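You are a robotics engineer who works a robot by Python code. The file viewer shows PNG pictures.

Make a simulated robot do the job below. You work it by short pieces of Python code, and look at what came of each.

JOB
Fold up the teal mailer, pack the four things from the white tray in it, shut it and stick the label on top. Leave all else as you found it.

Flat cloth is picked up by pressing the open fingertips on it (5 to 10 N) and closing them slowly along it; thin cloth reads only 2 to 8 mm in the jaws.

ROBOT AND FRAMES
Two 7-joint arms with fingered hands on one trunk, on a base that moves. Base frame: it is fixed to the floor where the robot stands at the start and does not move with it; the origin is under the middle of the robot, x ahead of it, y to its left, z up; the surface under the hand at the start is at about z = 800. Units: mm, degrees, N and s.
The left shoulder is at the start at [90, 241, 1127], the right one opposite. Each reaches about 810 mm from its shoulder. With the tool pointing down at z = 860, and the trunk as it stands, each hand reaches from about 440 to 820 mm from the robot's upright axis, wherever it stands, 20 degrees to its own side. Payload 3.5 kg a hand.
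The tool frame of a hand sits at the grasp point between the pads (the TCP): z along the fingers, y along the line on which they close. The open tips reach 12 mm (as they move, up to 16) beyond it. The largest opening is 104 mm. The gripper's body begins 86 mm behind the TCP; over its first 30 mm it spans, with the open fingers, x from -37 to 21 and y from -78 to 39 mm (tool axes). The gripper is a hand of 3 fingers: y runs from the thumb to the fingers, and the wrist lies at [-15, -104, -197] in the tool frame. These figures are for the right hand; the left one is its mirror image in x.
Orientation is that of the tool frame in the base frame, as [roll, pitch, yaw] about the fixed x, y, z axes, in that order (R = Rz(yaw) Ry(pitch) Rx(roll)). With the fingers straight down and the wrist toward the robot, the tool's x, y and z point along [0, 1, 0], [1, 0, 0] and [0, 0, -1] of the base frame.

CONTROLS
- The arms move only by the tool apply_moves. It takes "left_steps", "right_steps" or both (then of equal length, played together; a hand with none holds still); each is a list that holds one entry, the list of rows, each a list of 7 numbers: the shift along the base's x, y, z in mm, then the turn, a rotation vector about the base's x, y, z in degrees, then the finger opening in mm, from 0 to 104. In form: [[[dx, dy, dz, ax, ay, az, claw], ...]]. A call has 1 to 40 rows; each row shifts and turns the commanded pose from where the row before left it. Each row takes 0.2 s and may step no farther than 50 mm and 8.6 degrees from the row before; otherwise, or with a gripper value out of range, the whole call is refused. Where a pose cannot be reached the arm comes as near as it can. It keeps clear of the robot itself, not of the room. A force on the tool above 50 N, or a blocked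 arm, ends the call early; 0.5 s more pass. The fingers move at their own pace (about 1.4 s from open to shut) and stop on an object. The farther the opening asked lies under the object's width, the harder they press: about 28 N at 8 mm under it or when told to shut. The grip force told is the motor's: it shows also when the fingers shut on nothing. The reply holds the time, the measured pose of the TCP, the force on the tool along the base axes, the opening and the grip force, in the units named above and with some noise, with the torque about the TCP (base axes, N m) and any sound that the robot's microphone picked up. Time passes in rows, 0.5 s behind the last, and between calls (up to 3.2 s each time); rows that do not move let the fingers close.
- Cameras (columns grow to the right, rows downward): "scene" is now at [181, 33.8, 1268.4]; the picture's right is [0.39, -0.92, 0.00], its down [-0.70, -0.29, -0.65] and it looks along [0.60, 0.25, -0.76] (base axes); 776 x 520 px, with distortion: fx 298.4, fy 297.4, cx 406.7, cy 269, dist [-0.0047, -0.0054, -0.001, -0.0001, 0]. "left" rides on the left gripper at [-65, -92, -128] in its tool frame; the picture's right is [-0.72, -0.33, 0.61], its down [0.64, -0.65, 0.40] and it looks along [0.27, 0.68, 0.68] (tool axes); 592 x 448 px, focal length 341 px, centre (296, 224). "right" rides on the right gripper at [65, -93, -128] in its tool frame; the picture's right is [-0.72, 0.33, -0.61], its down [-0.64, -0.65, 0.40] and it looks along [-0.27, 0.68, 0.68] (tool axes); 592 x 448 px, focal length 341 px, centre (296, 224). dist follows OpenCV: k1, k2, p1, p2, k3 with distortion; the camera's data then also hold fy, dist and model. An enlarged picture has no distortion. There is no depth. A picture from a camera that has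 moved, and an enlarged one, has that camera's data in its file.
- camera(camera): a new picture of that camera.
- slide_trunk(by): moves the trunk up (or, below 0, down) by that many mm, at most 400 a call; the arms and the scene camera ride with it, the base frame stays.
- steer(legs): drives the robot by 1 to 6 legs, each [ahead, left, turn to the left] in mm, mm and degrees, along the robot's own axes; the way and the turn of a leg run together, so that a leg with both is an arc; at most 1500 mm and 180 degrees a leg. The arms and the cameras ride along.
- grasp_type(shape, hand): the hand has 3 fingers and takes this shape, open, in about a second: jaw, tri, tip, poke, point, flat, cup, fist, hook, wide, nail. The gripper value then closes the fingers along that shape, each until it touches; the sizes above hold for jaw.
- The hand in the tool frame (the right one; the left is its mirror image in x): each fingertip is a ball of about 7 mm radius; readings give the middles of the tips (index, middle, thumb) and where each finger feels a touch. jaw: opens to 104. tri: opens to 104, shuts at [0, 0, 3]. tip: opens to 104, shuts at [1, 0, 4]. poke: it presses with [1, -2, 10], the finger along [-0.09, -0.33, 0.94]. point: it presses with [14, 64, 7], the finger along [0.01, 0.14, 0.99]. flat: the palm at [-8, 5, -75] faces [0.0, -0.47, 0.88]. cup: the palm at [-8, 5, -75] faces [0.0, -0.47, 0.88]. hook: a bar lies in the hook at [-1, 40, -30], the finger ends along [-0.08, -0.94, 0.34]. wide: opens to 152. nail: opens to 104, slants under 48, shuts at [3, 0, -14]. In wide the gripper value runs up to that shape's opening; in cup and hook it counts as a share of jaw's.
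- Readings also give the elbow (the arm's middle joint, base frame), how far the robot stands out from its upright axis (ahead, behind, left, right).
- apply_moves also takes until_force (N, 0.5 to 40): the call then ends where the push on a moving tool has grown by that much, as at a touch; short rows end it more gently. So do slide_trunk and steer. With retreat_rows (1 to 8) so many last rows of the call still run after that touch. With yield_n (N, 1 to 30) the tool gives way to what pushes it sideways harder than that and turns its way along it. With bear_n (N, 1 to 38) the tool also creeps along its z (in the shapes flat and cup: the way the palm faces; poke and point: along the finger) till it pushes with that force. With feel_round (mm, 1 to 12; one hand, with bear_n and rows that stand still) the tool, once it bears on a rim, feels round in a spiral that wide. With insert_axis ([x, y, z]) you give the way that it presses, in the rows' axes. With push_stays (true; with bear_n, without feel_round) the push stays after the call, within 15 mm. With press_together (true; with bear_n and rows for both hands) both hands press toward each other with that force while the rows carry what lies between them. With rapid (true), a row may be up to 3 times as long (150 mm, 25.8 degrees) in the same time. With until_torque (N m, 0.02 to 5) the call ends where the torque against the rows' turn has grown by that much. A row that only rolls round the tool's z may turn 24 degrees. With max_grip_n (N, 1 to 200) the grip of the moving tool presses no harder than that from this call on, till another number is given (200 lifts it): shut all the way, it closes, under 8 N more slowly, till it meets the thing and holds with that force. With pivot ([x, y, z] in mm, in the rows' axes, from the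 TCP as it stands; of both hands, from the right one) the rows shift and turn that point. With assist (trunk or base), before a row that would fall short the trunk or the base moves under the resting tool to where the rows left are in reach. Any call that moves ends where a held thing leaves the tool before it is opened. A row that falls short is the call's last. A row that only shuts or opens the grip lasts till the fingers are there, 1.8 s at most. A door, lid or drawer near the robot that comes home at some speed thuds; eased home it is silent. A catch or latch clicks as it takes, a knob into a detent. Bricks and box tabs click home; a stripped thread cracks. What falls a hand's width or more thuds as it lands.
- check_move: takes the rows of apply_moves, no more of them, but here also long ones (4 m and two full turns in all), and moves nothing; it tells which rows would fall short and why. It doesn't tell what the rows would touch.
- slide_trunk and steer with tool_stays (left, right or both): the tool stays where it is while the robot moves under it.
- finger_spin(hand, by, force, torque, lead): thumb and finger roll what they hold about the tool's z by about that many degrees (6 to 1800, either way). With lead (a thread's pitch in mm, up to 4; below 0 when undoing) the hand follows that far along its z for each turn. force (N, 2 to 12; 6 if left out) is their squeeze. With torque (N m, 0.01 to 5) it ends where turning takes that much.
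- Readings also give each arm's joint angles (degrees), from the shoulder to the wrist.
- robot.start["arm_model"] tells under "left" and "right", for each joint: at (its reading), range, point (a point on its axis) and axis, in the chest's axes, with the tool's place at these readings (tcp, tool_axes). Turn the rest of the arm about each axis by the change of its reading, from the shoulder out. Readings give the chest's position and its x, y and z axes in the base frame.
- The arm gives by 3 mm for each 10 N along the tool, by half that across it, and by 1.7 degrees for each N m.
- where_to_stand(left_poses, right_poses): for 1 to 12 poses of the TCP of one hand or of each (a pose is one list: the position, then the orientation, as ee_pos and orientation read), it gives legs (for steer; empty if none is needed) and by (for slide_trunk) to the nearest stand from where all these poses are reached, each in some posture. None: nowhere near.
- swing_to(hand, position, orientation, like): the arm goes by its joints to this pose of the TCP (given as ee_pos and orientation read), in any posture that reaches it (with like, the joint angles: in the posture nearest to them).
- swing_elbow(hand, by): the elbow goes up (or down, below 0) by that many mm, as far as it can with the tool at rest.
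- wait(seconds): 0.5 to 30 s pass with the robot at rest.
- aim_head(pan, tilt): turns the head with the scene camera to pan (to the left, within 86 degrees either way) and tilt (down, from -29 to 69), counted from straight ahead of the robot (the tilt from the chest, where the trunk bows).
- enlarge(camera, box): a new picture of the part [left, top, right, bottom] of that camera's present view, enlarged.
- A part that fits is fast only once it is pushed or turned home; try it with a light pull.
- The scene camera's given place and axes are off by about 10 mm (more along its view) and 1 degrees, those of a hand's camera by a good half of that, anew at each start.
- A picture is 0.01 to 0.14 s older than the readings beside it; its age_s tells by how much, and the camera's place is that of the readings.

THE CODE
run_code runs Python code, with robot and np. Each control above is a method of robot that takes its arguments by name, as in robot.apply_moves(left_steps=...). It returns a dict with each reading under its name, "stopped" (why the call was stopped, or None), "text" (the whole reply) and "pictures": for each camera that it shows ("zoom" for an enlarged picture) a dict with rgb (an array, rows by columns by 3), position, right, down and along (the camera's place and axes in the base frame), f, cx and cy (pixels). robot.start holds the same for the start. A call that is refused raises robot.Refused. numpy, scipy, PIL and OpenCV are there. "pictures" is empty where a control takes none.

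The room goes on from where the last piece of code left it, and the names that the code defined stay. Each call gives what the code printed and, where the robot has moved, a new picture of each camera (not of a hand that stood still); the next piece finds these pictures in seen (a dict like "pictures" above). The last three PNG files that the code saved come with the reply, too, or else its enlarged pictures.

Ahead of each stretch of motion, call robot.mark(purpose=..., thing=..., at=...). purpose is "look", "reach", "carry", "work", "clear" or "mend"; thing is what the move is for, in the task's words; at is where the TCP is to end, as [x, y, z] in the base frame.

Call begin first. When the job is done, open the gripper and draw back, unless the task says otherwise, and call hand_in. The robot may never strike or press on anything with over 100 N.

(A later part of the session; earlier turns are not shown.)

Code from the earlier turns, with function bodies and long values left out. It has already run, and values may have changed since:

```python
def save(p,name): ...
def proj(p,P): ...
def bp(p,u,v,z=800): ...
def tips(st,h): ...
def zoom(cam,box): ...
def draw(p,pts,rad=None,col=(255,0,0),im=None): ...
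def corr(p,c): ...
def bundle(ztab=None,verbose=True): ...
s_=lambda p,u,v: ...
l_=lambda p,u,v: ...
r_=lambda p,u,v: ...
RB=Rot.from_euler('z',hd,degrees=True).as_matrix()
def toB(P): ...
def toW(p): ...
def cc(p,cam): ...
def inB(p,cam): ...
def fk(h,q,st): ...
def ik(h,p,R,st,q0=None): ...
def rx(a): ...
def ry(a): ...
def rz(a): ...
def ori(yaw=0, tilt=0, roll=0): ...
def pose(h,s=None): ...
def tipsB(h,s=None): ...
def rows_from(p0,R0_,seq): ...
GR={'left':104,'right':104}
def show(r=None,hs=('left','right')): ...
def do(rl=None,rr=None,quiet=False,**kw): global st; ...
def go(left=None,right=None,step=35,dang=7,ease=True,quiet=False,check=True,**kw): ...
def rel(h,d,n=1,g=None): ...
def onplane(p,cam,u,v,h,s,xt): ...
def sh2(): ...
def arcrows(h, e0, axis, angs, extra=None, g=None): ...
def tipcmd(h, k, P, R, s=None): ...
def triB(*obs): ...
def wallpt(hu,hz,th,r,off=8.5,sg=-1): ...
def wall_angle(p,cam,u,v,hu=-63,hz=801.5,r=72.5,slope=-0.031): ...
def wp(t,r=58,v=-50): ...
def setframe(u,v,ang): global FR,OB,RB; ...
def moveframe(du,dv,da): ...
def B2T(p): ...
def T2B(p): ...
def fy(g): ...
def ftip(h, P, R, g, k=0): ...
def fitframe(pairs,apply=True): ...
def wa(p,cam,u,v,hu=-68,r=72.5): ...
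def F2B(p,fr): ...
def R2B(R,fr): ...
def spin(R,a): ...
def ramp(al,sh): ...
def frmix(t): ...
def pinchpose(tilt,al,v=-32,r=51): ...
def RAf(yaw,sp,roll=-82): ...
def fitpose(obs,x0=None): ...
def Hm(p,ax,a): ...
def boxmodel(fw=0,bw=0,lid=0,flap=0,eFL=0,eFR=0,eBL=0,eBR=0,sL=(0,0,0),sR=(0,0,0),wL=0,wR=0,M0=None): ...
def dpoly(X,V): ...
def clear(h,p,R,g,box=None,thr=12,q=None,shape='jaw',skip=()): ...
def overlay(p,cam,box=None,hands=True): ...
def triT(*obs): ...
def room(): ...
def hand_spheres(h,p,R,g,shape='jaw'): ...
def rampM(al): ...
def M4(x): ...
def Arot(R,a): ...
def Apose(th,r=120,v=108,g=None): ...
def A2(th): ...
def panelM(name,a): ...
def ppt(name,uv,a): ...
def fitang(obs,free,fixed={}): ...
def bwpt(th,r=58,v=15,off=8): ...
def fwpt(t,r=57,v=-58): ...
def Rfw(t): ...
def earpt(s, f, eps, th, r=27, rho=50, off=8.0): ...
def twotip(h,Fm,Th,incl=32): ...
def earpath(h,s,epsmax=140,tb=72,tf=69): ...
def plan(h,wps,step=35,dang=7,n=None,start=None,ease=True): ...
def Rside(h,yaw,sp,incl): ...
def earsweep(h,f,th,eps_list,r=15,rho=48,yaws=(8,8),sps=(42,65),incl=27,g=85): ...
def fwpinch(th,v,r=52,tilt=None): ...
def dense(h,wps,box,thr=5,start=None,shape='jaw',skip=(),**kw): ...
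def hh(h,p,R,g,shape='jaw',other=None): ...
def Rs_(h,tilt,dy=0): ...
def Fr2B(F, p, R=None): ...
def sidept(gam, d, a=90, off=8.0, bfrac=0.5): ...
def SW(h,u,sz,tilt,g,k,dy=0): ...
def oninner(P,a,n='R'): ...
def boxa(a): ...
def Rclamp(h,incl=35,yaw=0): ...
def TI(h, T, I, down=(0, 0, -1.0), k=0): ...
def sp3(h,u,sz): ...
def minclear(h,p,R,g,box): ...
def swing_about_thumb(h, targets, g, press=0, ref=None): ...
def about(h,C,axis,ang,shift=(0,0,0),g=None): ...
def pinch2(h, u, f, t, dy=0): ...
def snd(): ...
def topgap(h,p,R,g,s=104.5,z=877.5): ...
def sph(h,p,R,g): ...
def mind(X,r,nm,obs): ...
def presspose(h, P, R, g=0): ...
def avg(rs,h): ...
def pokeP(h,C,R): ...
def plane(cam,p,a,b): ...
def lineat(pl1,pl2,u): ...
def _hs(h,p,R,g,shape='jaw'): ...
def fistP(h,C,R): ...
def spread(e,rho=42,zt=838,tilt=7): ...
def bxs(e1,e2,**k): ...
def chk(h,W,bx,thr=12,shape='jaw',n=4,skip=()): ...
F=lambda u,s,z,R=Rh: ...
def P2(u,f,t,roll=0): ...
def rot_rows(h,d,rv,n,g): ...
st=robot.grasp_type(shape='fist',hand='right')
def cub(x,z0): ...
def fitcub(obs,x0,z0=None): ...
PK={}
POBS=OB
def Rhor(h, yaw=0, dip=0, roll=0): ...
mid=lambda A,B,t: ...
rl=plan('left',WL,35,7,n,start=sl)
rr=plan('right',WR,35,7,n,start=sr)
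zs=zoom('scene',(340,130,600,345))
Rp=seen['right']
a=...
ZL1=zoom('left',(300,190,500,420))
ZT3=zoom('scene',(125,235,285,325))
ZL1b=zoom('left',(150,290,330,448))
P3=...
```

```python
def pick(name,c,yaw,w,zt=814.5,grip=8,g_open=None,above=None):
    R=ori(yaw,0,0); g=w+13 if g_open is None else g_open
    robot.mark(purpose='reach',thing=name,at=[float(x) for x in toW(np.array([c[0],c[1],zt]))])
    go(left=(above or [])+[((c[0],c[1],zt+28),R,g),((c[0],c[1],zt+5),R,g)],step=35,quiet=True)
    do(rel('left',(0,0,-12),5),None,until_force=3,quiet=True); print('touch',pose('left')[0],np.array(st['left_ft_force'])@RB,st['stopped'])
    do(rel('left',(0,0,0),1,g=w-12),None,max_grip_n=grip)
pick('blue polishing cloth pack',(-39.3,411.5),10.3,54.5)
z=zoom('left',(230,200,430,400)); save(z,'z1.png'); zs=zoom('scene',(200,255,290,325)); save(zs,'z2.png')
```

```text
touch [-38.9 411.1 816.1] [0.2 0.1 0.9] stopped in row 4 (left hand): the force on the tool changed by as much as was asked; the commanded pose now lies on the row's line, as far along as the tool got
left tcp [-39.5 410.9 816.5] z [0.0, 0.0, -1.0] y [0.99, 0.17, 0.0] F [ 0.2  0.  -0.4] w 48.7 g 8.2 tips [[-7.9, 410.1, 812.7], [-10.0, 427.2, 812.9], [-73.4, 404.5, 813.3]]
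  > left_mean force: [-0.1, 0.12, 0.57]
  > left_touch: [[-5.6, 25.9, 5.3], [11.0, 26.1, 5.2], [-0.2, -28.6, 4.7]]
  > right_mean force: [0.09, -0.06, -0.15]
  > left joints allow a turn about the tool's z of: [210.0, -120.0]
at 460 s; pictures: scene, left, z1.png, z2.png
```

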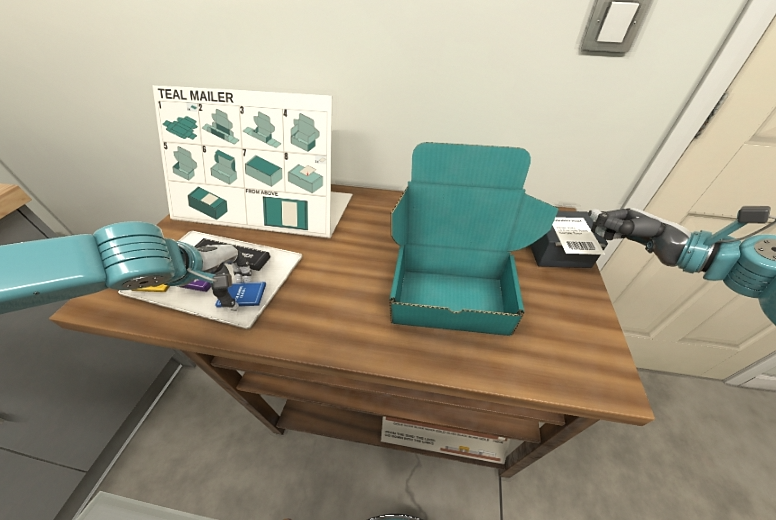

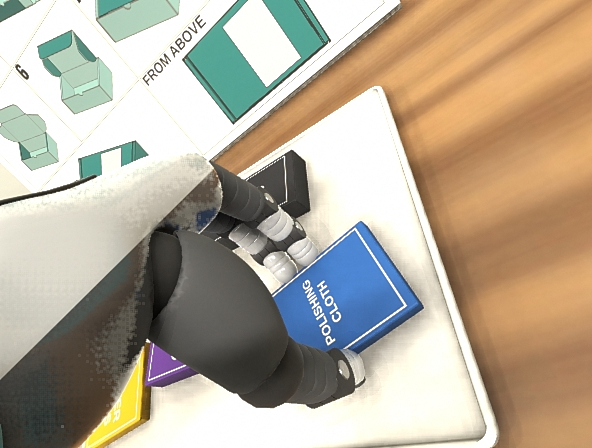

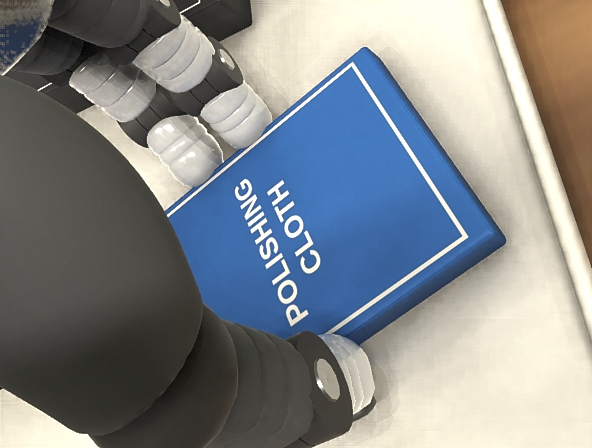

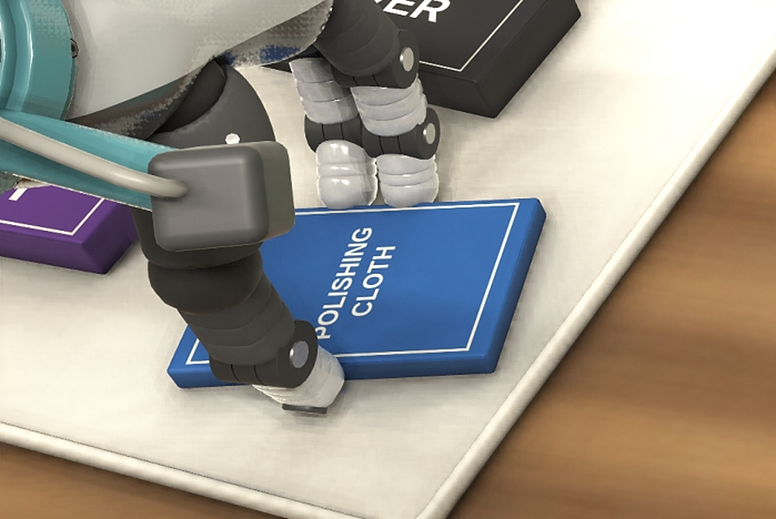

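```python
robot.mark(purpose='carry',thing='blue polishing cloth pack',at=[float(x) for x in toW(np.array([-5,-38,816.]))])
do(rel('left',(0,0,5),1)+rel('left',(0,0,30),3),None)
zs=zoom('scene',(195,245,285,315)); save(zs,'z2.png')
```

```text
left tcp [-40.  411.3 850.6] z [0.0, 0.0, -1.0] y [0.98, 0.18, 0.0] F [0.7 1.2 0.4] w 48.6 g 8.0 tips [[-8.9, 410.6, 846.6], [-10.5, 427.7, 847.0], [-73.8, 404.7, 847.4]]
  > left_touch: [[-6.4, 26.0, 4.7], [11.4, 26.1, 4.2], [0.8, -28.7, 5.1]]
  > left joints allow a turn about the tool's z of: [210.0, -120.0]
at 461 s; pictures: scene, left, z2.png
```

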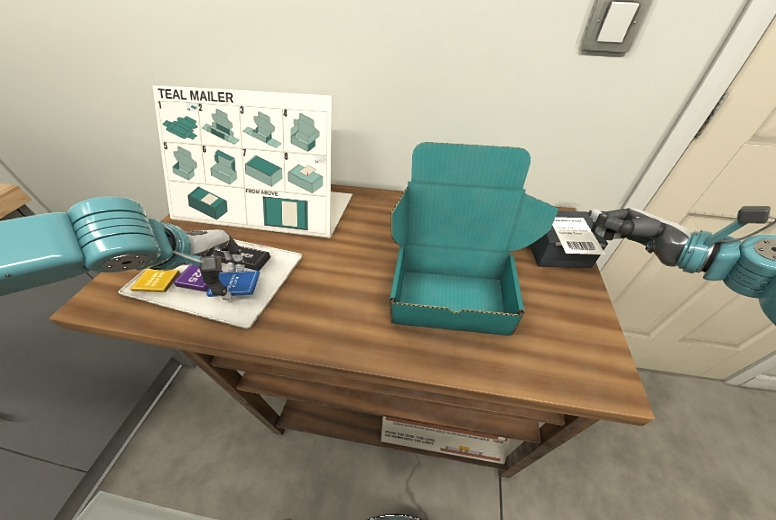

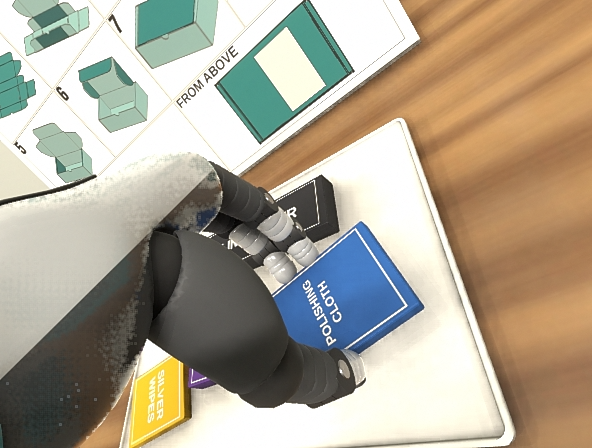

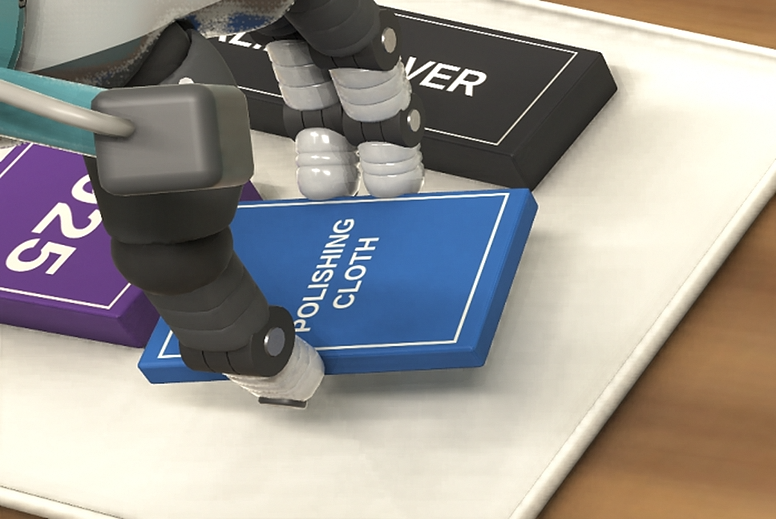

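```python
R0b=ori(0,0,0)
bx=bxs(90,90,fw=85,bw=87,lid=-6,wL=72,sL=90,tL=88,iL=92)
def carry_path(u,v,z,g): return [((-55,300,895),R0b,g),((-62,150,907),R0b,g),((-45,max(v+45,40),906),R0b,g),((u-3,v+6,893),R0b,g),((u,v,865),R0b,g),((u,v,z+7),R0b,g)]
W=carry_path(-5,-38,815.3,GR['left']); print(dense('left',[(p,R,60) for p,R,g in W],bx,thr=8))
go(left=W,step=40,quiet=True); print(st['stopped'])
do(rel('left',(0,0,-12),5),None,until_force=3)
zs=zoom('scene',(375,240,535,345)); save(zs,'z2.png')
```

```text
{}
None
STOPPED: stopped in row 5 (left hand): the force on the tool changed by as much as was asked; the commanded pose now lies on the row's line, as far along as the tool got
left tcp [ -3.8 -38.9 815.2] z [-0.0, -0.0, -1.0] y [1.0, 0.0, -0.0] F [0.9 0.2 1.1] w 48.4 g 7.5 tips [[26.6, -45.0, 811.1], [25.8, -27.8, 810.4], [-38.2, -39.1, 813.2]]
  > left_touch: [[-6.0, 25.6, 4.0], [11.3, 25.1, 4.1], [0.1, -29.4, 4.2]]
  > left joints allow a turn about the tool's z of: [120.0, -50.0]
  > stopped in row 5 (left hand): the force on the tool changed by as much as was asked; the commanded pose now lies on the row's line, as far along as the tool got
at 467 s; pictures: scene, left, z2.png
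```

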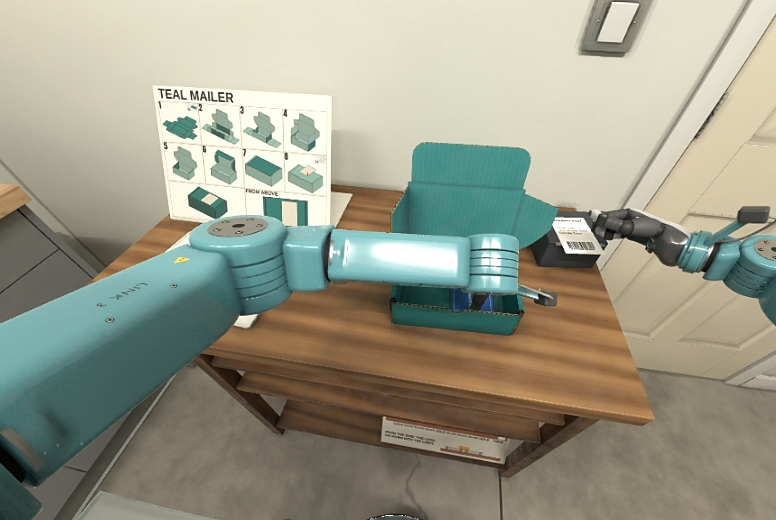

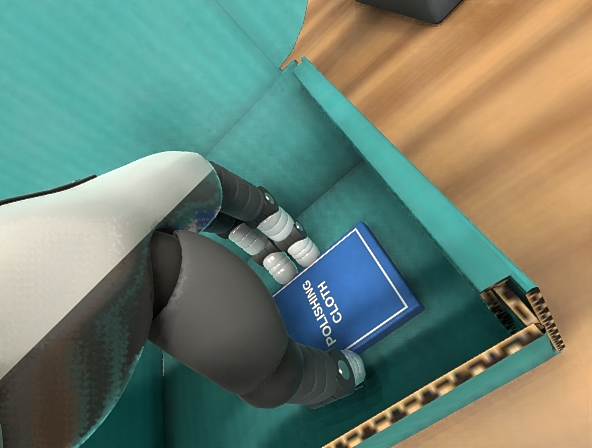

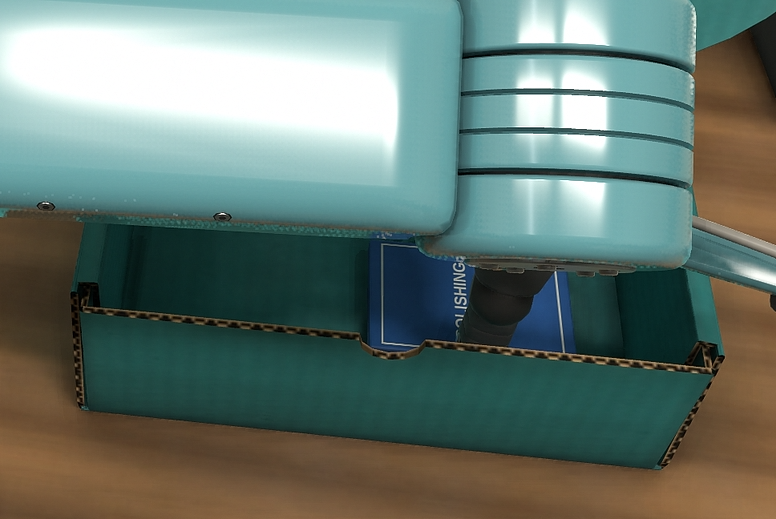

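```python
def leave(u,v,z,g): return [((u,v,z+1),R0b,g),((u,v,z+25),R0b,g),((u-2,v+4,893),R0b,g),((-45,max(v+50,45),910),R0b,g),((-62,150,912),R0b,g)]
Ry=ori(4.7,0,0)
robot.mark(purpose='reach',thing='yellow silver wipes pack',at=[float(x) for x in toW(np.array([-25,602,816.]))])
do(rel('left',(0,0,0.5),1,g=60),None,quiet=True)
W=leave(-4.5,-39,816,60)[1:]+[((-55,420,910),ori(2,0,0),70),((-28,590,885),Ry,70),((-25,602,852),Ry,70)]
go(left=W,step=42)
z=zoom('left',(200,190,440,420)); save(z,'z1.png'); zs=zoom('scene',(375,240,535,345)); save(zs,'z2.png')
```

```text
left tcp [-23.4 604.5 852.8] z [0.0, -0.0, -1.0] y [1.0, 0.08, 0.0] F [ 0.6 -1.2 -0.3] w 71.7 g 0.0 tips [[18.6, 601.8, 848.7], [18.1, 619.0, 848.6], [-64.8, 601.6, 849.9]]
  > left joints allow a turn about the tool's z of: [70.0, -150.0]
at 473 s; pictures: scene, left, z1.png, z2.png
```

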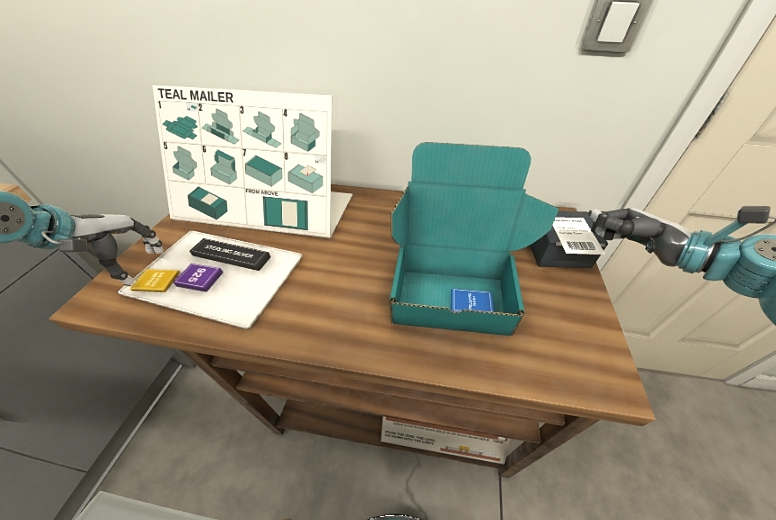

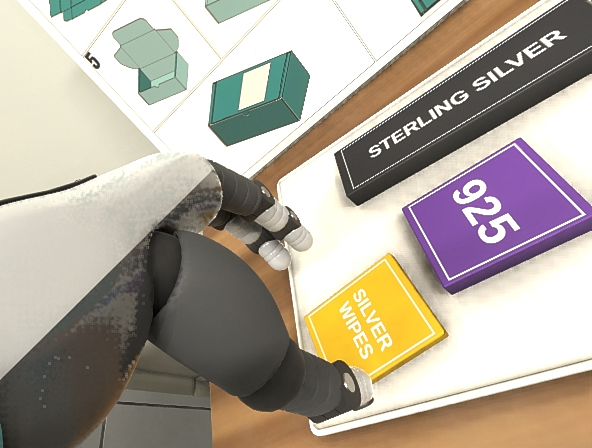

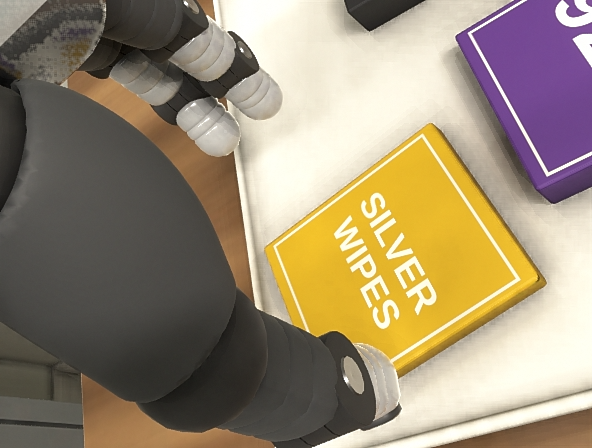

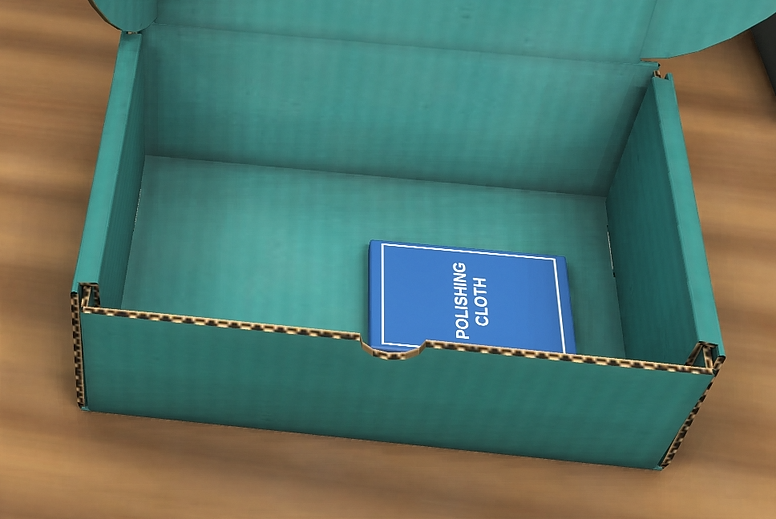

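```python
Lp=seen['left']; q=inB(z,'left'); ql=inB(Lp,'left')
Y=np.array([bp(q,*uv,811.5) for uv in ((431,124),(538,276),(264,248))]); print('yellow br,fr,bl',Y.round(1), (Y[1]+Y[2])/2, np.degrees(np.arctan2(*(Y[0]-Y[1])[[1,0]])), np.linalg.norm(Y[0]-Y[1]),np.linalg.norm(Y[0]-Y[2]))
print('rim inner',[bp(q,*uv,808).round(1) for uv in ((410,425),(590,385))])
Pp=np.array([bp(ql,*uv,816.5) for uv in ((520,139),(402,208),(445,287),(594,212))]); print('purple',Pp.round(1),Pp.mean(0))
print('black',[bp(ql,*uv,819).round(1) for uv in ((334,155),(353,190),(590,55))])
print('tips check',proj(q,tipsB('left')).round(0))
qs=inB(zs,'scene'); print('blue in box',[bp(qs,*uv,810).round(1) for uv in ((370,240),(567,257))])
```

```text
yellow br,fr,bl [[  1.9 569.7 811.5]
 [-50.8 565.7 811.5]
 [ -1.8 638.6 811.5]] [-26.3 602.2 811.5] 4.265397781112053 52.87301976560629 69.03365870121907
rim inner [array([-66.7, 614.5, 808. ]), array([-75.6, 569. , 808. ])]
purple [[ 12.  480.7 816.5]
 [ 19.8 548.4 816.5]
 [-34.3 553.2 816.5]
 [-39.3 485.7 816.5]] [-10.5 517.  816.5]
black [array([ 94.6, 566.7, 819. ]), array([ 53.8, 567.7, 819. ]), array([ 27.3, 432.9, 819. ])]
tips check [[262.  98.]
 [221. 131.]
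 [366. 381.]]
blue in box [array([ 21.8,   0.7, 810. ]), array([ 22.1, -79.7, 810. ])]
at 473 s; pictures: none, as the robot has not moved
```

```python
def pick2(c,yaw,w,g,zt=816.2,grip=8):
    R=ori(yaw,0,0)
    go(left=[((c[0],c[1],zt+20),R,g),((c[0],c[1],zt+6),R,g)],step=25,quiet=True)
    do(rel('left',(0,0,-10),5),None,until_force=3,quiet=True); print('touch',pose('left')[0],np.array(st['left_ft_force'])@RB,st['left_touch'],tipsB('left').round(1).tolist())
    return pose('left')[0][2]
zt=pick2((-23,599),4.3,54,62)
if zt<818:
    do(rel('left',(-1,0,0),1,g=42),None,max_grip_n=8)
z=zoom('left',(200,190,440,420)); save(z,'z1.png')
```

```text
touch [-24.7 599.  815.8] [-0.7  0.5  0.5] [None, [6.9, 38.4, 11.6], None] [[12.6, 595.9, 812.3], [11.9, 613.0, 811.9], [-63.7, 595.4, 812.9]]
left tcp [-24.6 598.8 816.5] z [0.0, 0.0, -1.0] y [1.0, 0.08, 0.0] F [ 0.  -0.9  2. ] w 55.0 g 8.1 tips [[10.5, 595.4, 812.5], [9.8, 612.3, 812.3], [-60.0, 596.5, 813.6]]
  > left_touch: [[-7.1, 29.2, 6.7], -, [-2.8, -33.4, 9.8]]
  > left joints allow a turn about the tool's z of: [0.0, -150.0]
at 476 s; pictures: scene, left, z1.png
```

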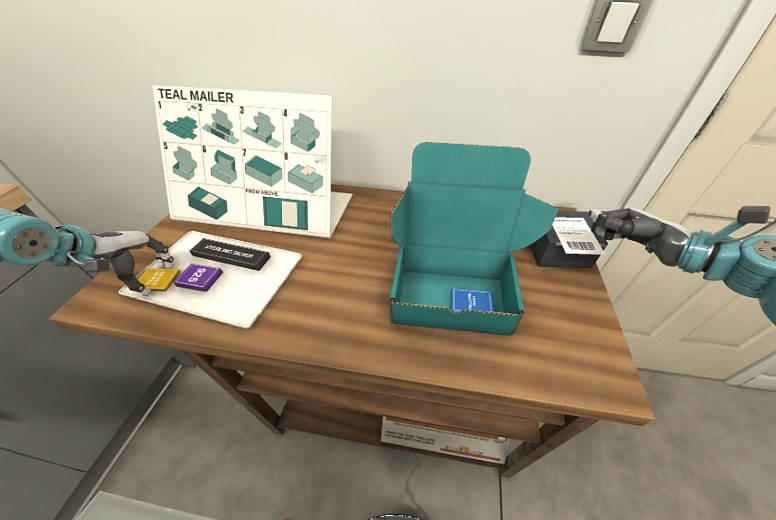

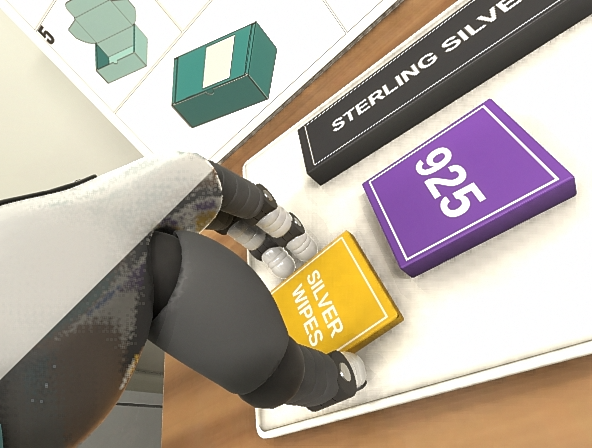

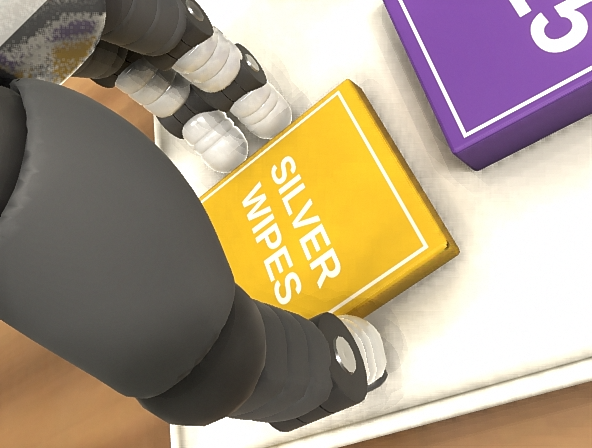

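```python
do(rel('left',(0,0,1),1)+rel('left',(0,0,0),2),None)
z=zoom('left',(200,190,440,420)); save(z,'z1.png')
```

```text
left tcp [-25.1 597.6 816.9] z [0.0, 0.0, -1.0] y [1.0, 0.08, 0.0] F [ 0.3  0.5 -0.3] w 49.8 g 8.2 tips [[7.6, 594.5, 812.9], [7.0, 610.2, 812.5], [-58.2, 595.2, 813.1]]
  > left_mean force: [0.24, -0.09, -0.1]
  > left_touch: [[-6.1, 27.0, 4.2], [10.7, 27.3, 3.9], [0.1, -28.3, 5.3]]
  > right_mean force: [0.07, -0.42, -0.02]
  > left joints allow a turn about the tool's z of: [0.0, -150.0]
at 477 s; pictures: scene, left, z1.png
```

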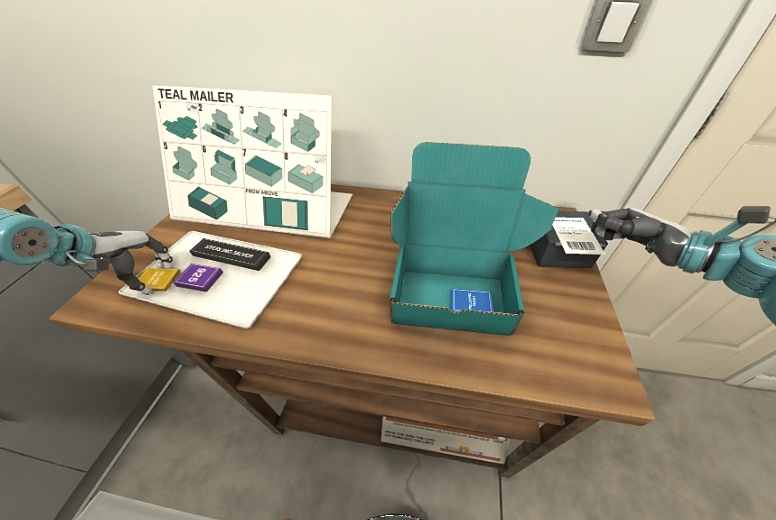

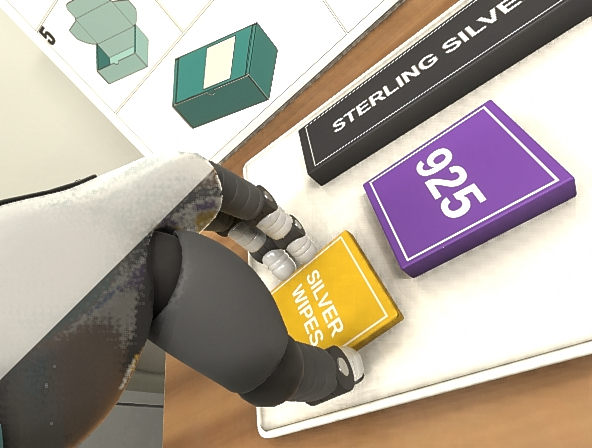

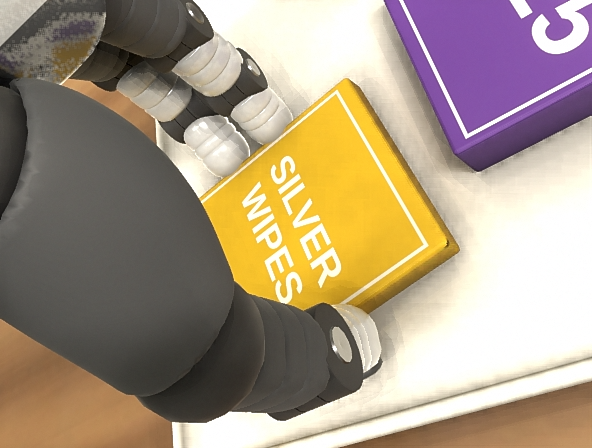

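```python
robot.mark(purpose='carry',thing='yellow silver wipes pack',at=[float(x) for x in toW(np.array([-5,37,816.]))])
g=GR['left']; pl,Rl=pose('left')
W=[(pl+[0,0,10],Rl,g),(pl+[-3,-10,50],Rl,g),((-50,400,900),R0b,g),((-62,170,907),R0b,g),((-48,75,906),R0b,g),((-9,41,893),R0b,g),((-5,37,865),R0b,g),((-5,37,822.5),R0b,g)]
print(dense('left',[(p,R,60) for p,R,g in W],bx,thr=8,skip=('tray',)))
go(left=W,step=40,quiet=True); print(st['stopped'],st['left_touch'])
do(rel('left',(0,0,-12),5),None,until_force=3)
```

```text
{}
None [[-7.2, 27.0, 3.8], [10.7, 27.5, 3.7], [-0.1, -26.4, 4.0]]
STOPPED: stopped in row 5 (left hand): the force on the tool changed by as much as was asked; the commanded pose now lies on the row's line, as far along as the tool got
left tcp [ -6.5  36.4 814. ] z [-0.01, 0.0, -1.0] y [1.0, -0.0, -0.01] F [0.8 0.1 0.7] w 49.7 g 8.2 tips [[25.9, 30.9, 809.7], [25.5, 47.7, 809.8], [-39.7, 36.6, 810.5]]
  > left_touch: [[-6.6, 27.0, 4.5], [9.3, 27.2, 5.1], [-0.4, -28.0, 4.4]]
  > left joints allow a turn about the tool's z of: [140.0, -100.0]
  > stopped in row 5 (left hand): the force on the tool changed by as much as was asked; the commanded pose now lies on the row's line, as far along as the tool got
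at 483 s; pictures: scene, left
```

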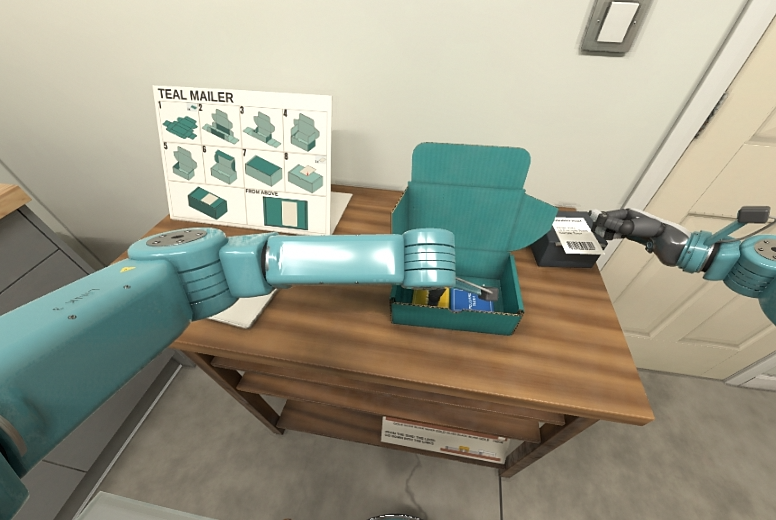

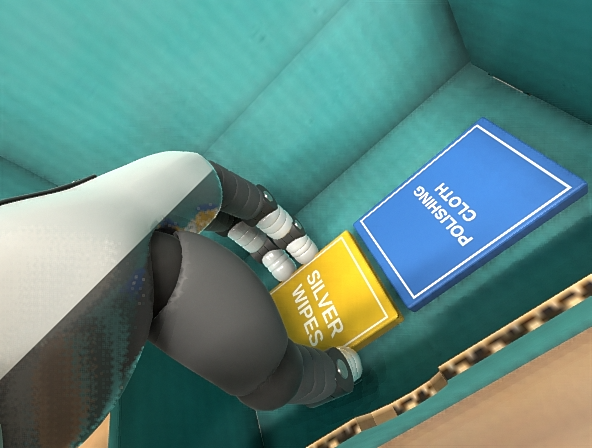

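```python
Rk=ori(-8.7,0,0)
robot.mark(purpose='reach',thing='black sterling silver pack',at=[float(x) for x in toW(np.array([63,487,817.]))])
do(rel('left',(0,0,0.8),1,g=60),None,quiet=True)
W=[((-6,36.5,840),R0b,60),((-9,40,893),R0b,60),((-48,80,910),R0b,60),((-55,170,912),R0b,60),((10,390,905),ori(-6,0,0),58),((58,480,880),Rk,58),((63,487,852),Rk,58)]
print(dense('left',W,bx,thr=12,skip=('base','table')))
go(left=W,step=42)
z=zoom('left',(200,130,480,400)); save(z,'z1.png'); zs=zoom('scene',(160,215,290,305)); save(zs,'z2.png')
```

```text
{'front:thu': (11, [-6.0, 37.0, 821.0]), 'wingL:mid': (9, [-51.0, 102.0, 911.0])}
left tcp [ 62.9 486.6 852.7] z [0.0, -0.0, -1.0] y [0.99, -0.15, 0.0] F [ 0.8  0.4 -1.1] w 58.5 g 0.1 tips [[97.9, 475.6, 848.6], [100.3, 491.5, 849.2], [26.2, 492.4, 849.8]]
  > left joints allow a turn about the tool's z of: [60.0, -140.0]
at 488 s; pictures: scene, left, z1.png, z2.png
```

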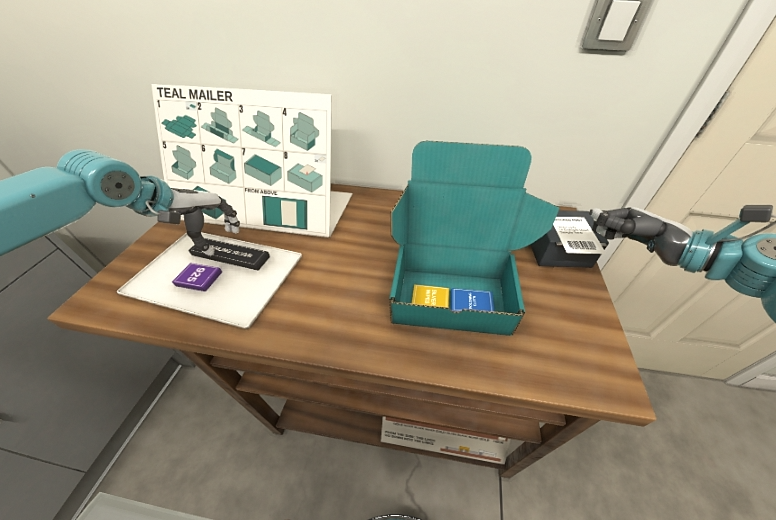

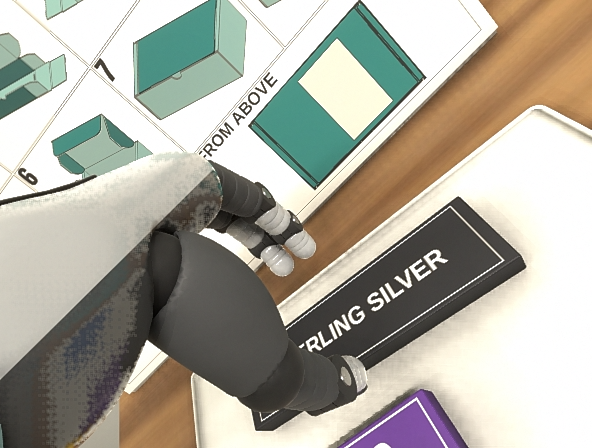

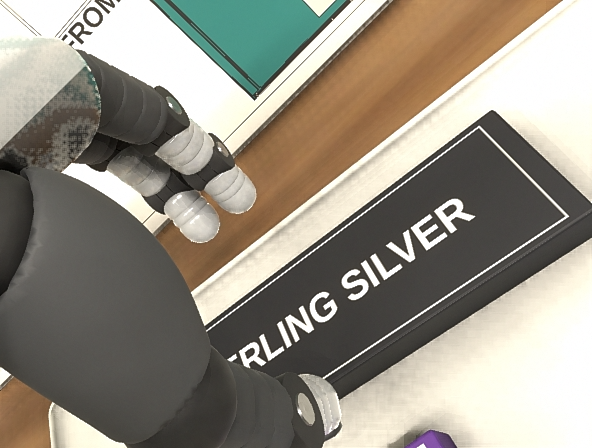

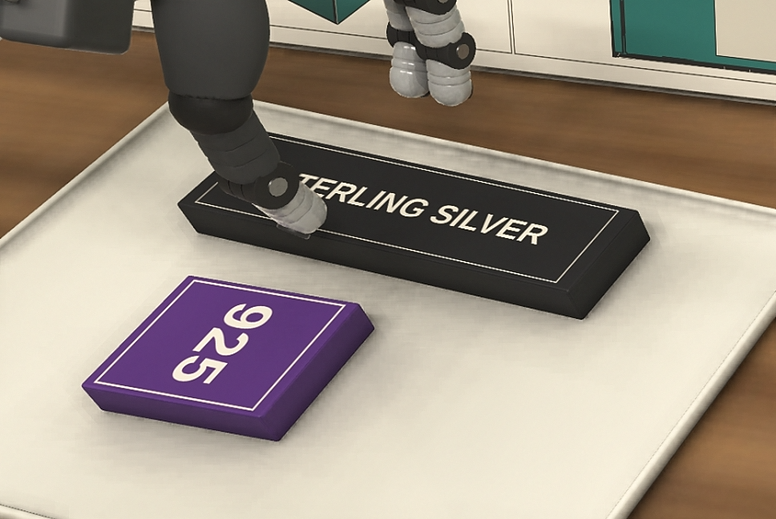

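```python
Lp=seen['left']; ql=inB(Lp,'left')
K=np.array([bp(ql,*uv,819) for uv in ((459,197),(520,256),(251,415))]); print('br,fr,fl',K.round(1),(K[0]+K[2])/2,np.degrees(np.arctan2(-(K[2]-K[1])[0],(K[2]-K[1])[1])),np.linalg.norm(K[0]-K[1]),np.linalg.norm(K[2]-K[1]))
print('purple back edge',bp(ql,424,389,816.5),bp(ql,350,440,816.5),'rim',bp(ql,400,212,808),bp(ql,300,293,808))
qs=inB(zs,'scene'); print([bp(qs,*uv,818).round(1) for uv in ((637,210),(575,292),(178,203))])
```

```text
br,fr,fl [[ 71.2 400.3 819. ]
 [ 28.3 407.4 819. ]
 [ 65.2 576.  819. ]] [ 68.2 488.1 819. ] -12.327430577999728 43.45708792545909 172.62894765730022
purple back edge [ 14.7 480.3 816.5] [ 19.3 525.7 816.5] rim [ 99.9 425.2 808. ] [112.4 511.6 808. ]
[array([ 72.7, 399.5, 818. ]), array([ 28.7, 403.5, 818. ]), array([ 55.8, 572.7, 818. ])]
at 488 s; pictures: none, as the robot has not moved
```

```python
Rk=ori(-9,0,0)
go(left=[((62.8,485.5,835),Rk,54),((62.8,485.5,817.6),Rk,54)],step=20,quiet=True); print(pose('left')[0],np.array(st['left_ft_force'])@RB,st['left_touch'])
do(rel('left',(0.8,0,0),1,g=32)+rel('left',(0,0,0),1,g=32),None,max_grip_n=12)
robot.mark(purpose='carry',thing='black sterling silver pack',at=[float(x) for x in toW(np.array([-5,-1,824.]))])
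do(rel('left',(0,0,6),1)+rel('left',(-4,0,30),3),None)
```

```text
Traceback (most recent call last):
  File "code266", line 2, in <module>
    go(left=[((62.8,485.5,835),Rk,54),((62.8,485.5,817.6),Rk,54)],step=20,quiet=True); print(pose('left')[0],np.array(st['left_ft_force'])@RB,st['left_touch'])
                                                                                                                                              ~~^^^^^^^^^^^^^^
KeyError: 'left_touch'
at 489 s; pictures: scene, left
```

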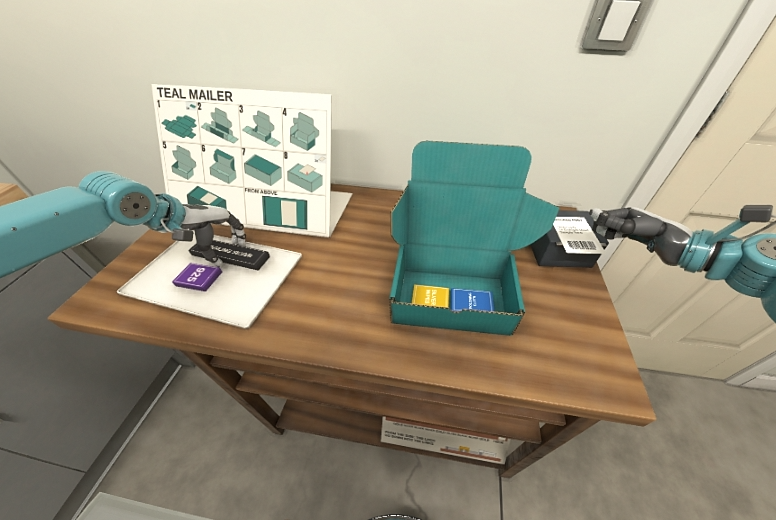

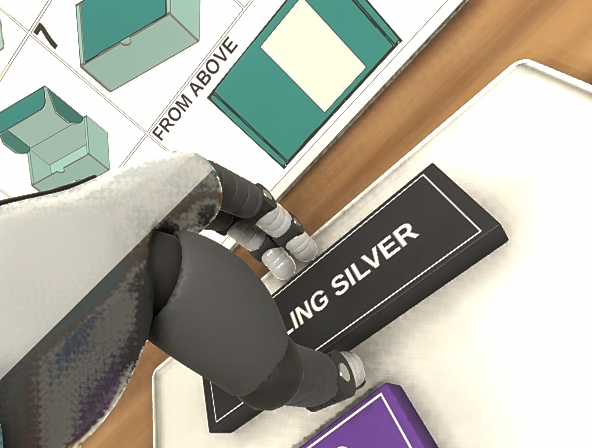

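```python
show(st,['left'])
do(rel('left',(0.8,0,0),1,g=32)+rel('left',(0,0,0),1,g=32),None,max_grip_n=12)
robot.mark(purpose='carry',thing='black sterling silver pack',at=[float(x) for x in toW(np.array([-5,-1,824.]))])
do(rel('left',(0,0,6),1)+rel('left',(-4,0,30),3),None)
zs=zoom('scene',(160,205,290,295)); save(zs,'z2.png')
```

```text
left tcp [ 62.3 485.3 818.9] z [0.0, 0.01, -1.0] y [0.99, -0.15, 0.0] F [ 0.5 -0.2 -0.5] w 54.2 g 0.1 tips [[95.0, 474.3, 816.0], [97.8, 491.5, 815.2], [27.9, 490.5, 815.6]]
  > left joints allow a turn about the tool's z of: [60.0, -140.0]
left tcp [ 63.8 484.8 817.4] z [0.0, 0.01, -1.0] y [0.99, -0.16, 0.0] F [ 0.3 -0.5 -0.1] w 40.5 g 11.9 tips [[90.3, 474.3, 812.5], [93.2, 491.2, 813.4], [36.5, 489.1, 814.4]]
  > left_touch: [[-5.7, 23.1, 3.8], [10.1, 22.4, 4.1], [0.3, -22.4, 2.6]]
  > left joints allow a turn about the tool's z of: [60.0, -140.0]
left tcp [ 59.2 485.5 854.4] z [0.0, 0.01, -1.0] y [0.99, -0.15, 0.0] F [ 0.   0.  -1.7] w 40.4 g 11.8 tips [[85.7, 475.0, 849.5], [88.7, 491.8, 850.4], [32.0, 489.7, 851.4]]
  > left_touch: [[-5.9, 22.8, 4.1], [11.2, 22.5, 4.5], [0.3, -22.1, 2.6]]
  > left joints allow a turn about the tool's z of: [70.0, -140.0]
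at 491 s; pictures: scene, left, z2.png
```

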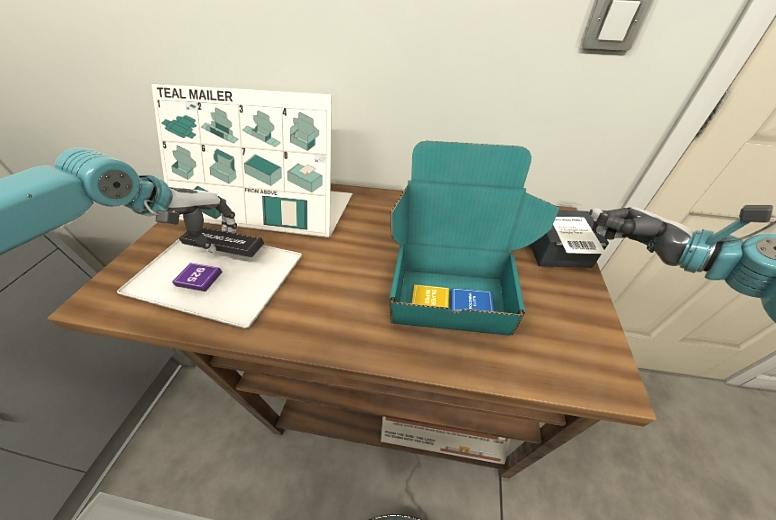

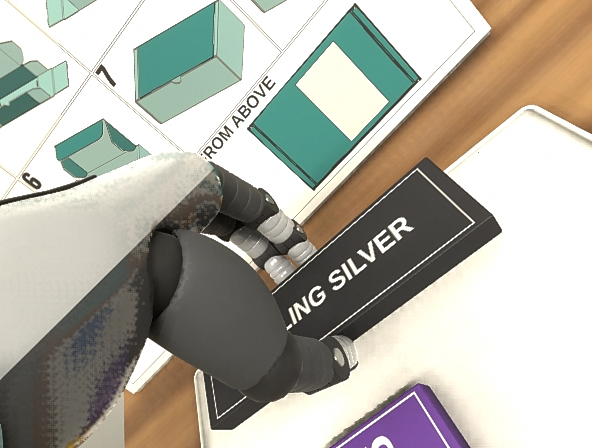

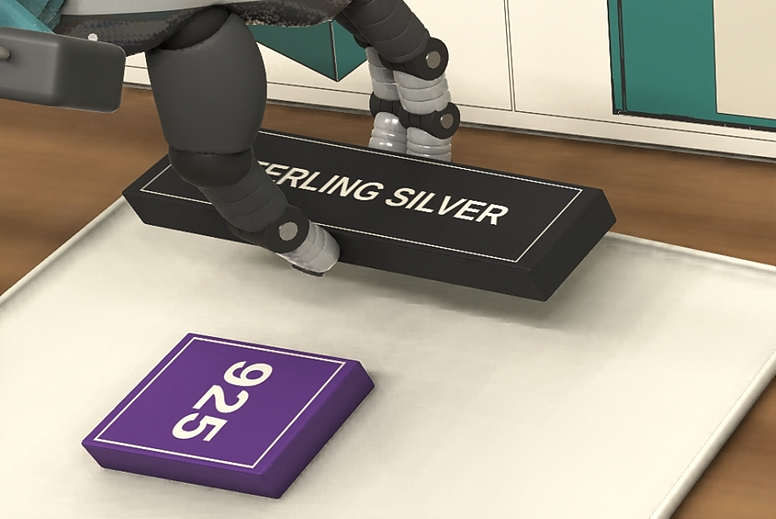

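```python
g=GR['left']
W=[((20,420,895),ori(-6,0,0),g),((-55,260,912),R0b,g),((-64,140,914),R0b,g),((-45,35,912),R0b,g),((-10,1,900),R0b,g),((-5,-1,872),R0b,g),((-5,-1,830),R0b,g)]
print(dense('left',[(p,R,54) for p,R,g in W],bx,thr=10,skip=('tray',)))
go(left=W,step=38,quiet=True); print(st['stopped'],st.get('left_touch'))
do(rel('left',(0,0,-12),5),None,until_force=3)
```

```text
{}
None [[-5.6, 23.4, 4.3], [11.2, 22.5, 4.3], [0.2, -21.6, 3.0]]
STOPPED: stopped in row 5 (left hand): the force on the tool changed by as much as was asked; the commanded pose now lies on the row's line, as far along as the tool got
left tcp [ -3.3  -2.3 825. ] z [-0.0, -0.0, -1.0] y [1.0, -0.01, -0.0] F [-0.3  0.1  0.6] w 40.4 g 12.3 tips [[23.1, -8.6, 820.4], [24.9, 8.3, 820.8], [-30.9, -2.3, 822.1]]
  > left_touch: [[-5.9, 23.3, 4.1], [11.1, 23.4, 4.2], [-0.3, -20.9, 3.3]]
  > left joints allow a turn about the tool's z of: [130.0, -80.0]
  > stopped in row 5 (left hand): the force on the tool changed by as much as was asked; the commanded pose now lies on the row's line, as far along as the tool got
at 497 s; pictures: scene, left
```

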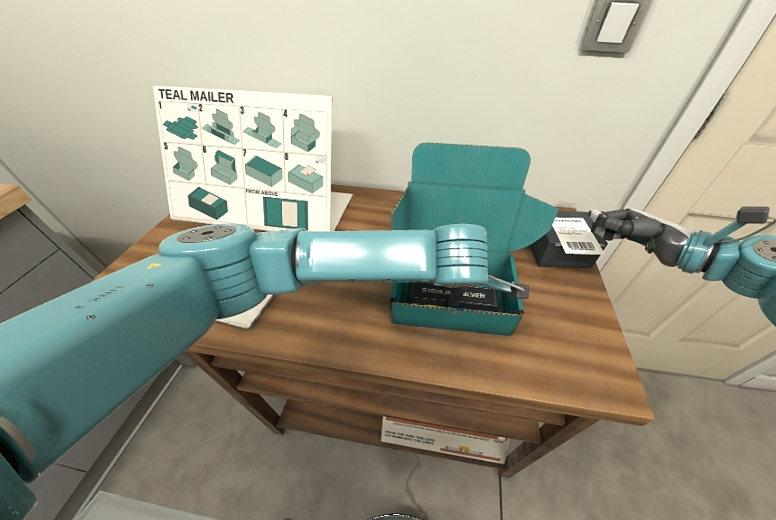

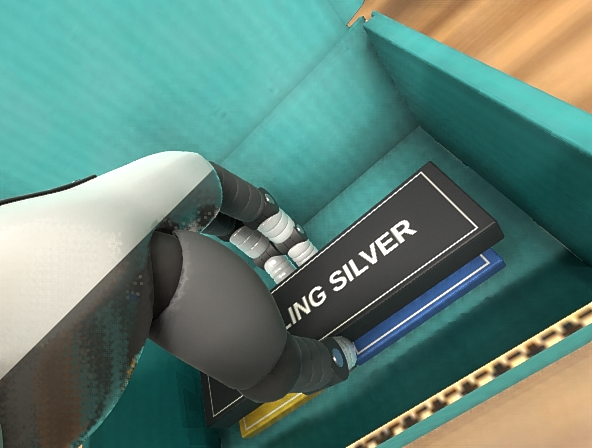

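```python
Rp_=ori(-5.7,0,0)
robot.mark(purpose='reach',thing='purple 925 pack',at=[float(x) for x in toW(np.array([-9.5,517,817.]))])
do(rel('left',(0,0,0.5),1,g=53),None,quiet=True)
W=[((-3.5,-2,848),R0b,53),((-8,3,893),R0b,53),((-45,55,910),R0b,56),((-60,160,912),R0b,60),((-30,420,900),ori(-4,0,0),68),((-11,512,865),Rp_,68),((-9.5,517,838),Rp_,68),((-9.5,517,817.4),Rp_,68)]
print(dense('left',W,bx,thr=10,skip=('base','table','tray')))
go(left=W,step=42)
```

```text
{}
left tcp [-10.7 519.7 816.6] z [0.0, -0.0, -1.0] y [1.0, -0.09, 0.0] F [-0.1  0.7  0.7] w 67.7 g 0.2 tips [[29.6, 509.6, 812.7], [31.0, 527.1, 812.7], [-52.1, 524.1, 813.6]]
  > left joints allow a turn about the tool's z of: [0.0, -180.0]
at 503 s; pictures: scene, left
```

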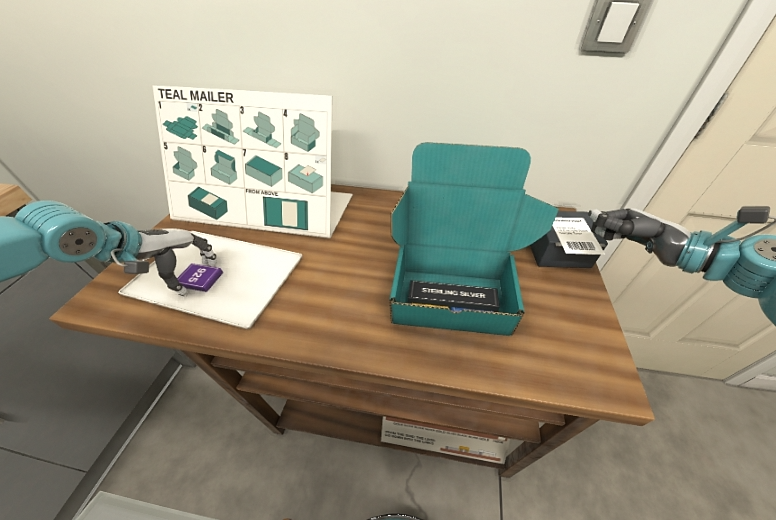

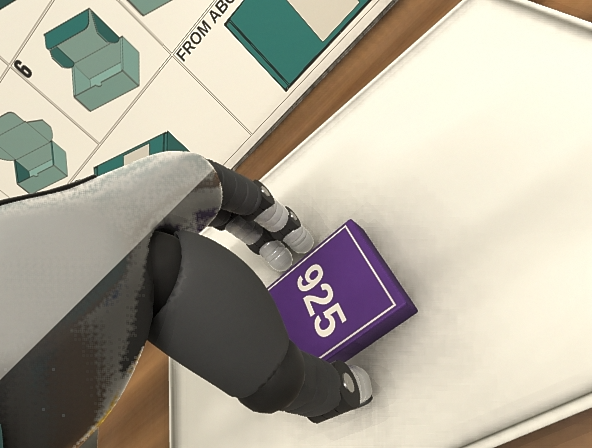

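```python
do(rel('left',(0.8,0,0.6),1,g=42)+rel('left',(0,0,0),1,g=42),None,max_grip_n=10)
assert 44<st['left_grip_width']<54
robot.mark(purpose='carry',thing='purple 925 pack',at=[float(x) for x in toW(np.array([-3.5,1,838.]))])
g=GR['left']; pl,Rl=pose('left')
W=[(pl+[0,0,10],Rl,g),(pl+[-4,-12,50],Rl,g),((-50,330,902),R0b,g),((-62,150,908),R0b,g),((-45,45,907),R0b,g),((-8,5,894),R0b,g),((-4,1,868),R0b,g),((-4,1,845),R0b,g)]
go(left=W,step=40,quiet=True); print(st['stopped'],st.get('left_touch'))
do(rel('left',(0,0,-12),5),None,until_force=3)
```

```text
left tcp [ -8.1 518.4 818.1] z [0.0, -0.0, -1.0] y [1.0, -0.09, 0.01] F [0.6 0.4 0. ] w 51.6 g 9.7 tips [[24.5, 509.6, 813.7], [26.1, 526.7, 814.0], [-41.0, 521.5, 815.4]]
  > left_touch: [[-5.9, 27.5, 3.8], [11.1, 27.6, 4.1], [0.5, -26.9, 3.4]]
  > left joints allow a turn about the tool's z of: [100.0, -180.0]
None [[-5.9, 26.8, 4.2], [11.3, 26.9, 4.0], [0.0, -27.1, 2.8]]
STOPPED: stopped in row 5 (left hand): the force on the tool changed by as much as was asked; the commanded pose now lies on the row's line, as far along as the tool got
left tcp [ -5.1   0.8 840.1] z [-0.0, 0.0, -1.0] y [1.0, -0.0, -0.0] F [ 0.8 -0.3  0.6] w 49.6 g 10.2 tips [[26.0, -5.6, 836.3], [27.0, 12.1, 835.9], [-40.0, 0.6, 836.9]]
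  > left_touch: [[-6.0, 27.5, 3.6], [10.5, 26.5, 3.8], [1.2, -27.8, 2.7]]
  > left joints allow a turn about the tool's z of: [140.0, -80.0]
  > stopped in row 5 (left hand): the force on the tool changed by as much as was asked; the commanded pose now lies on the row's line, as far along as the tool got
at 509 s; pictures: scene, left
```

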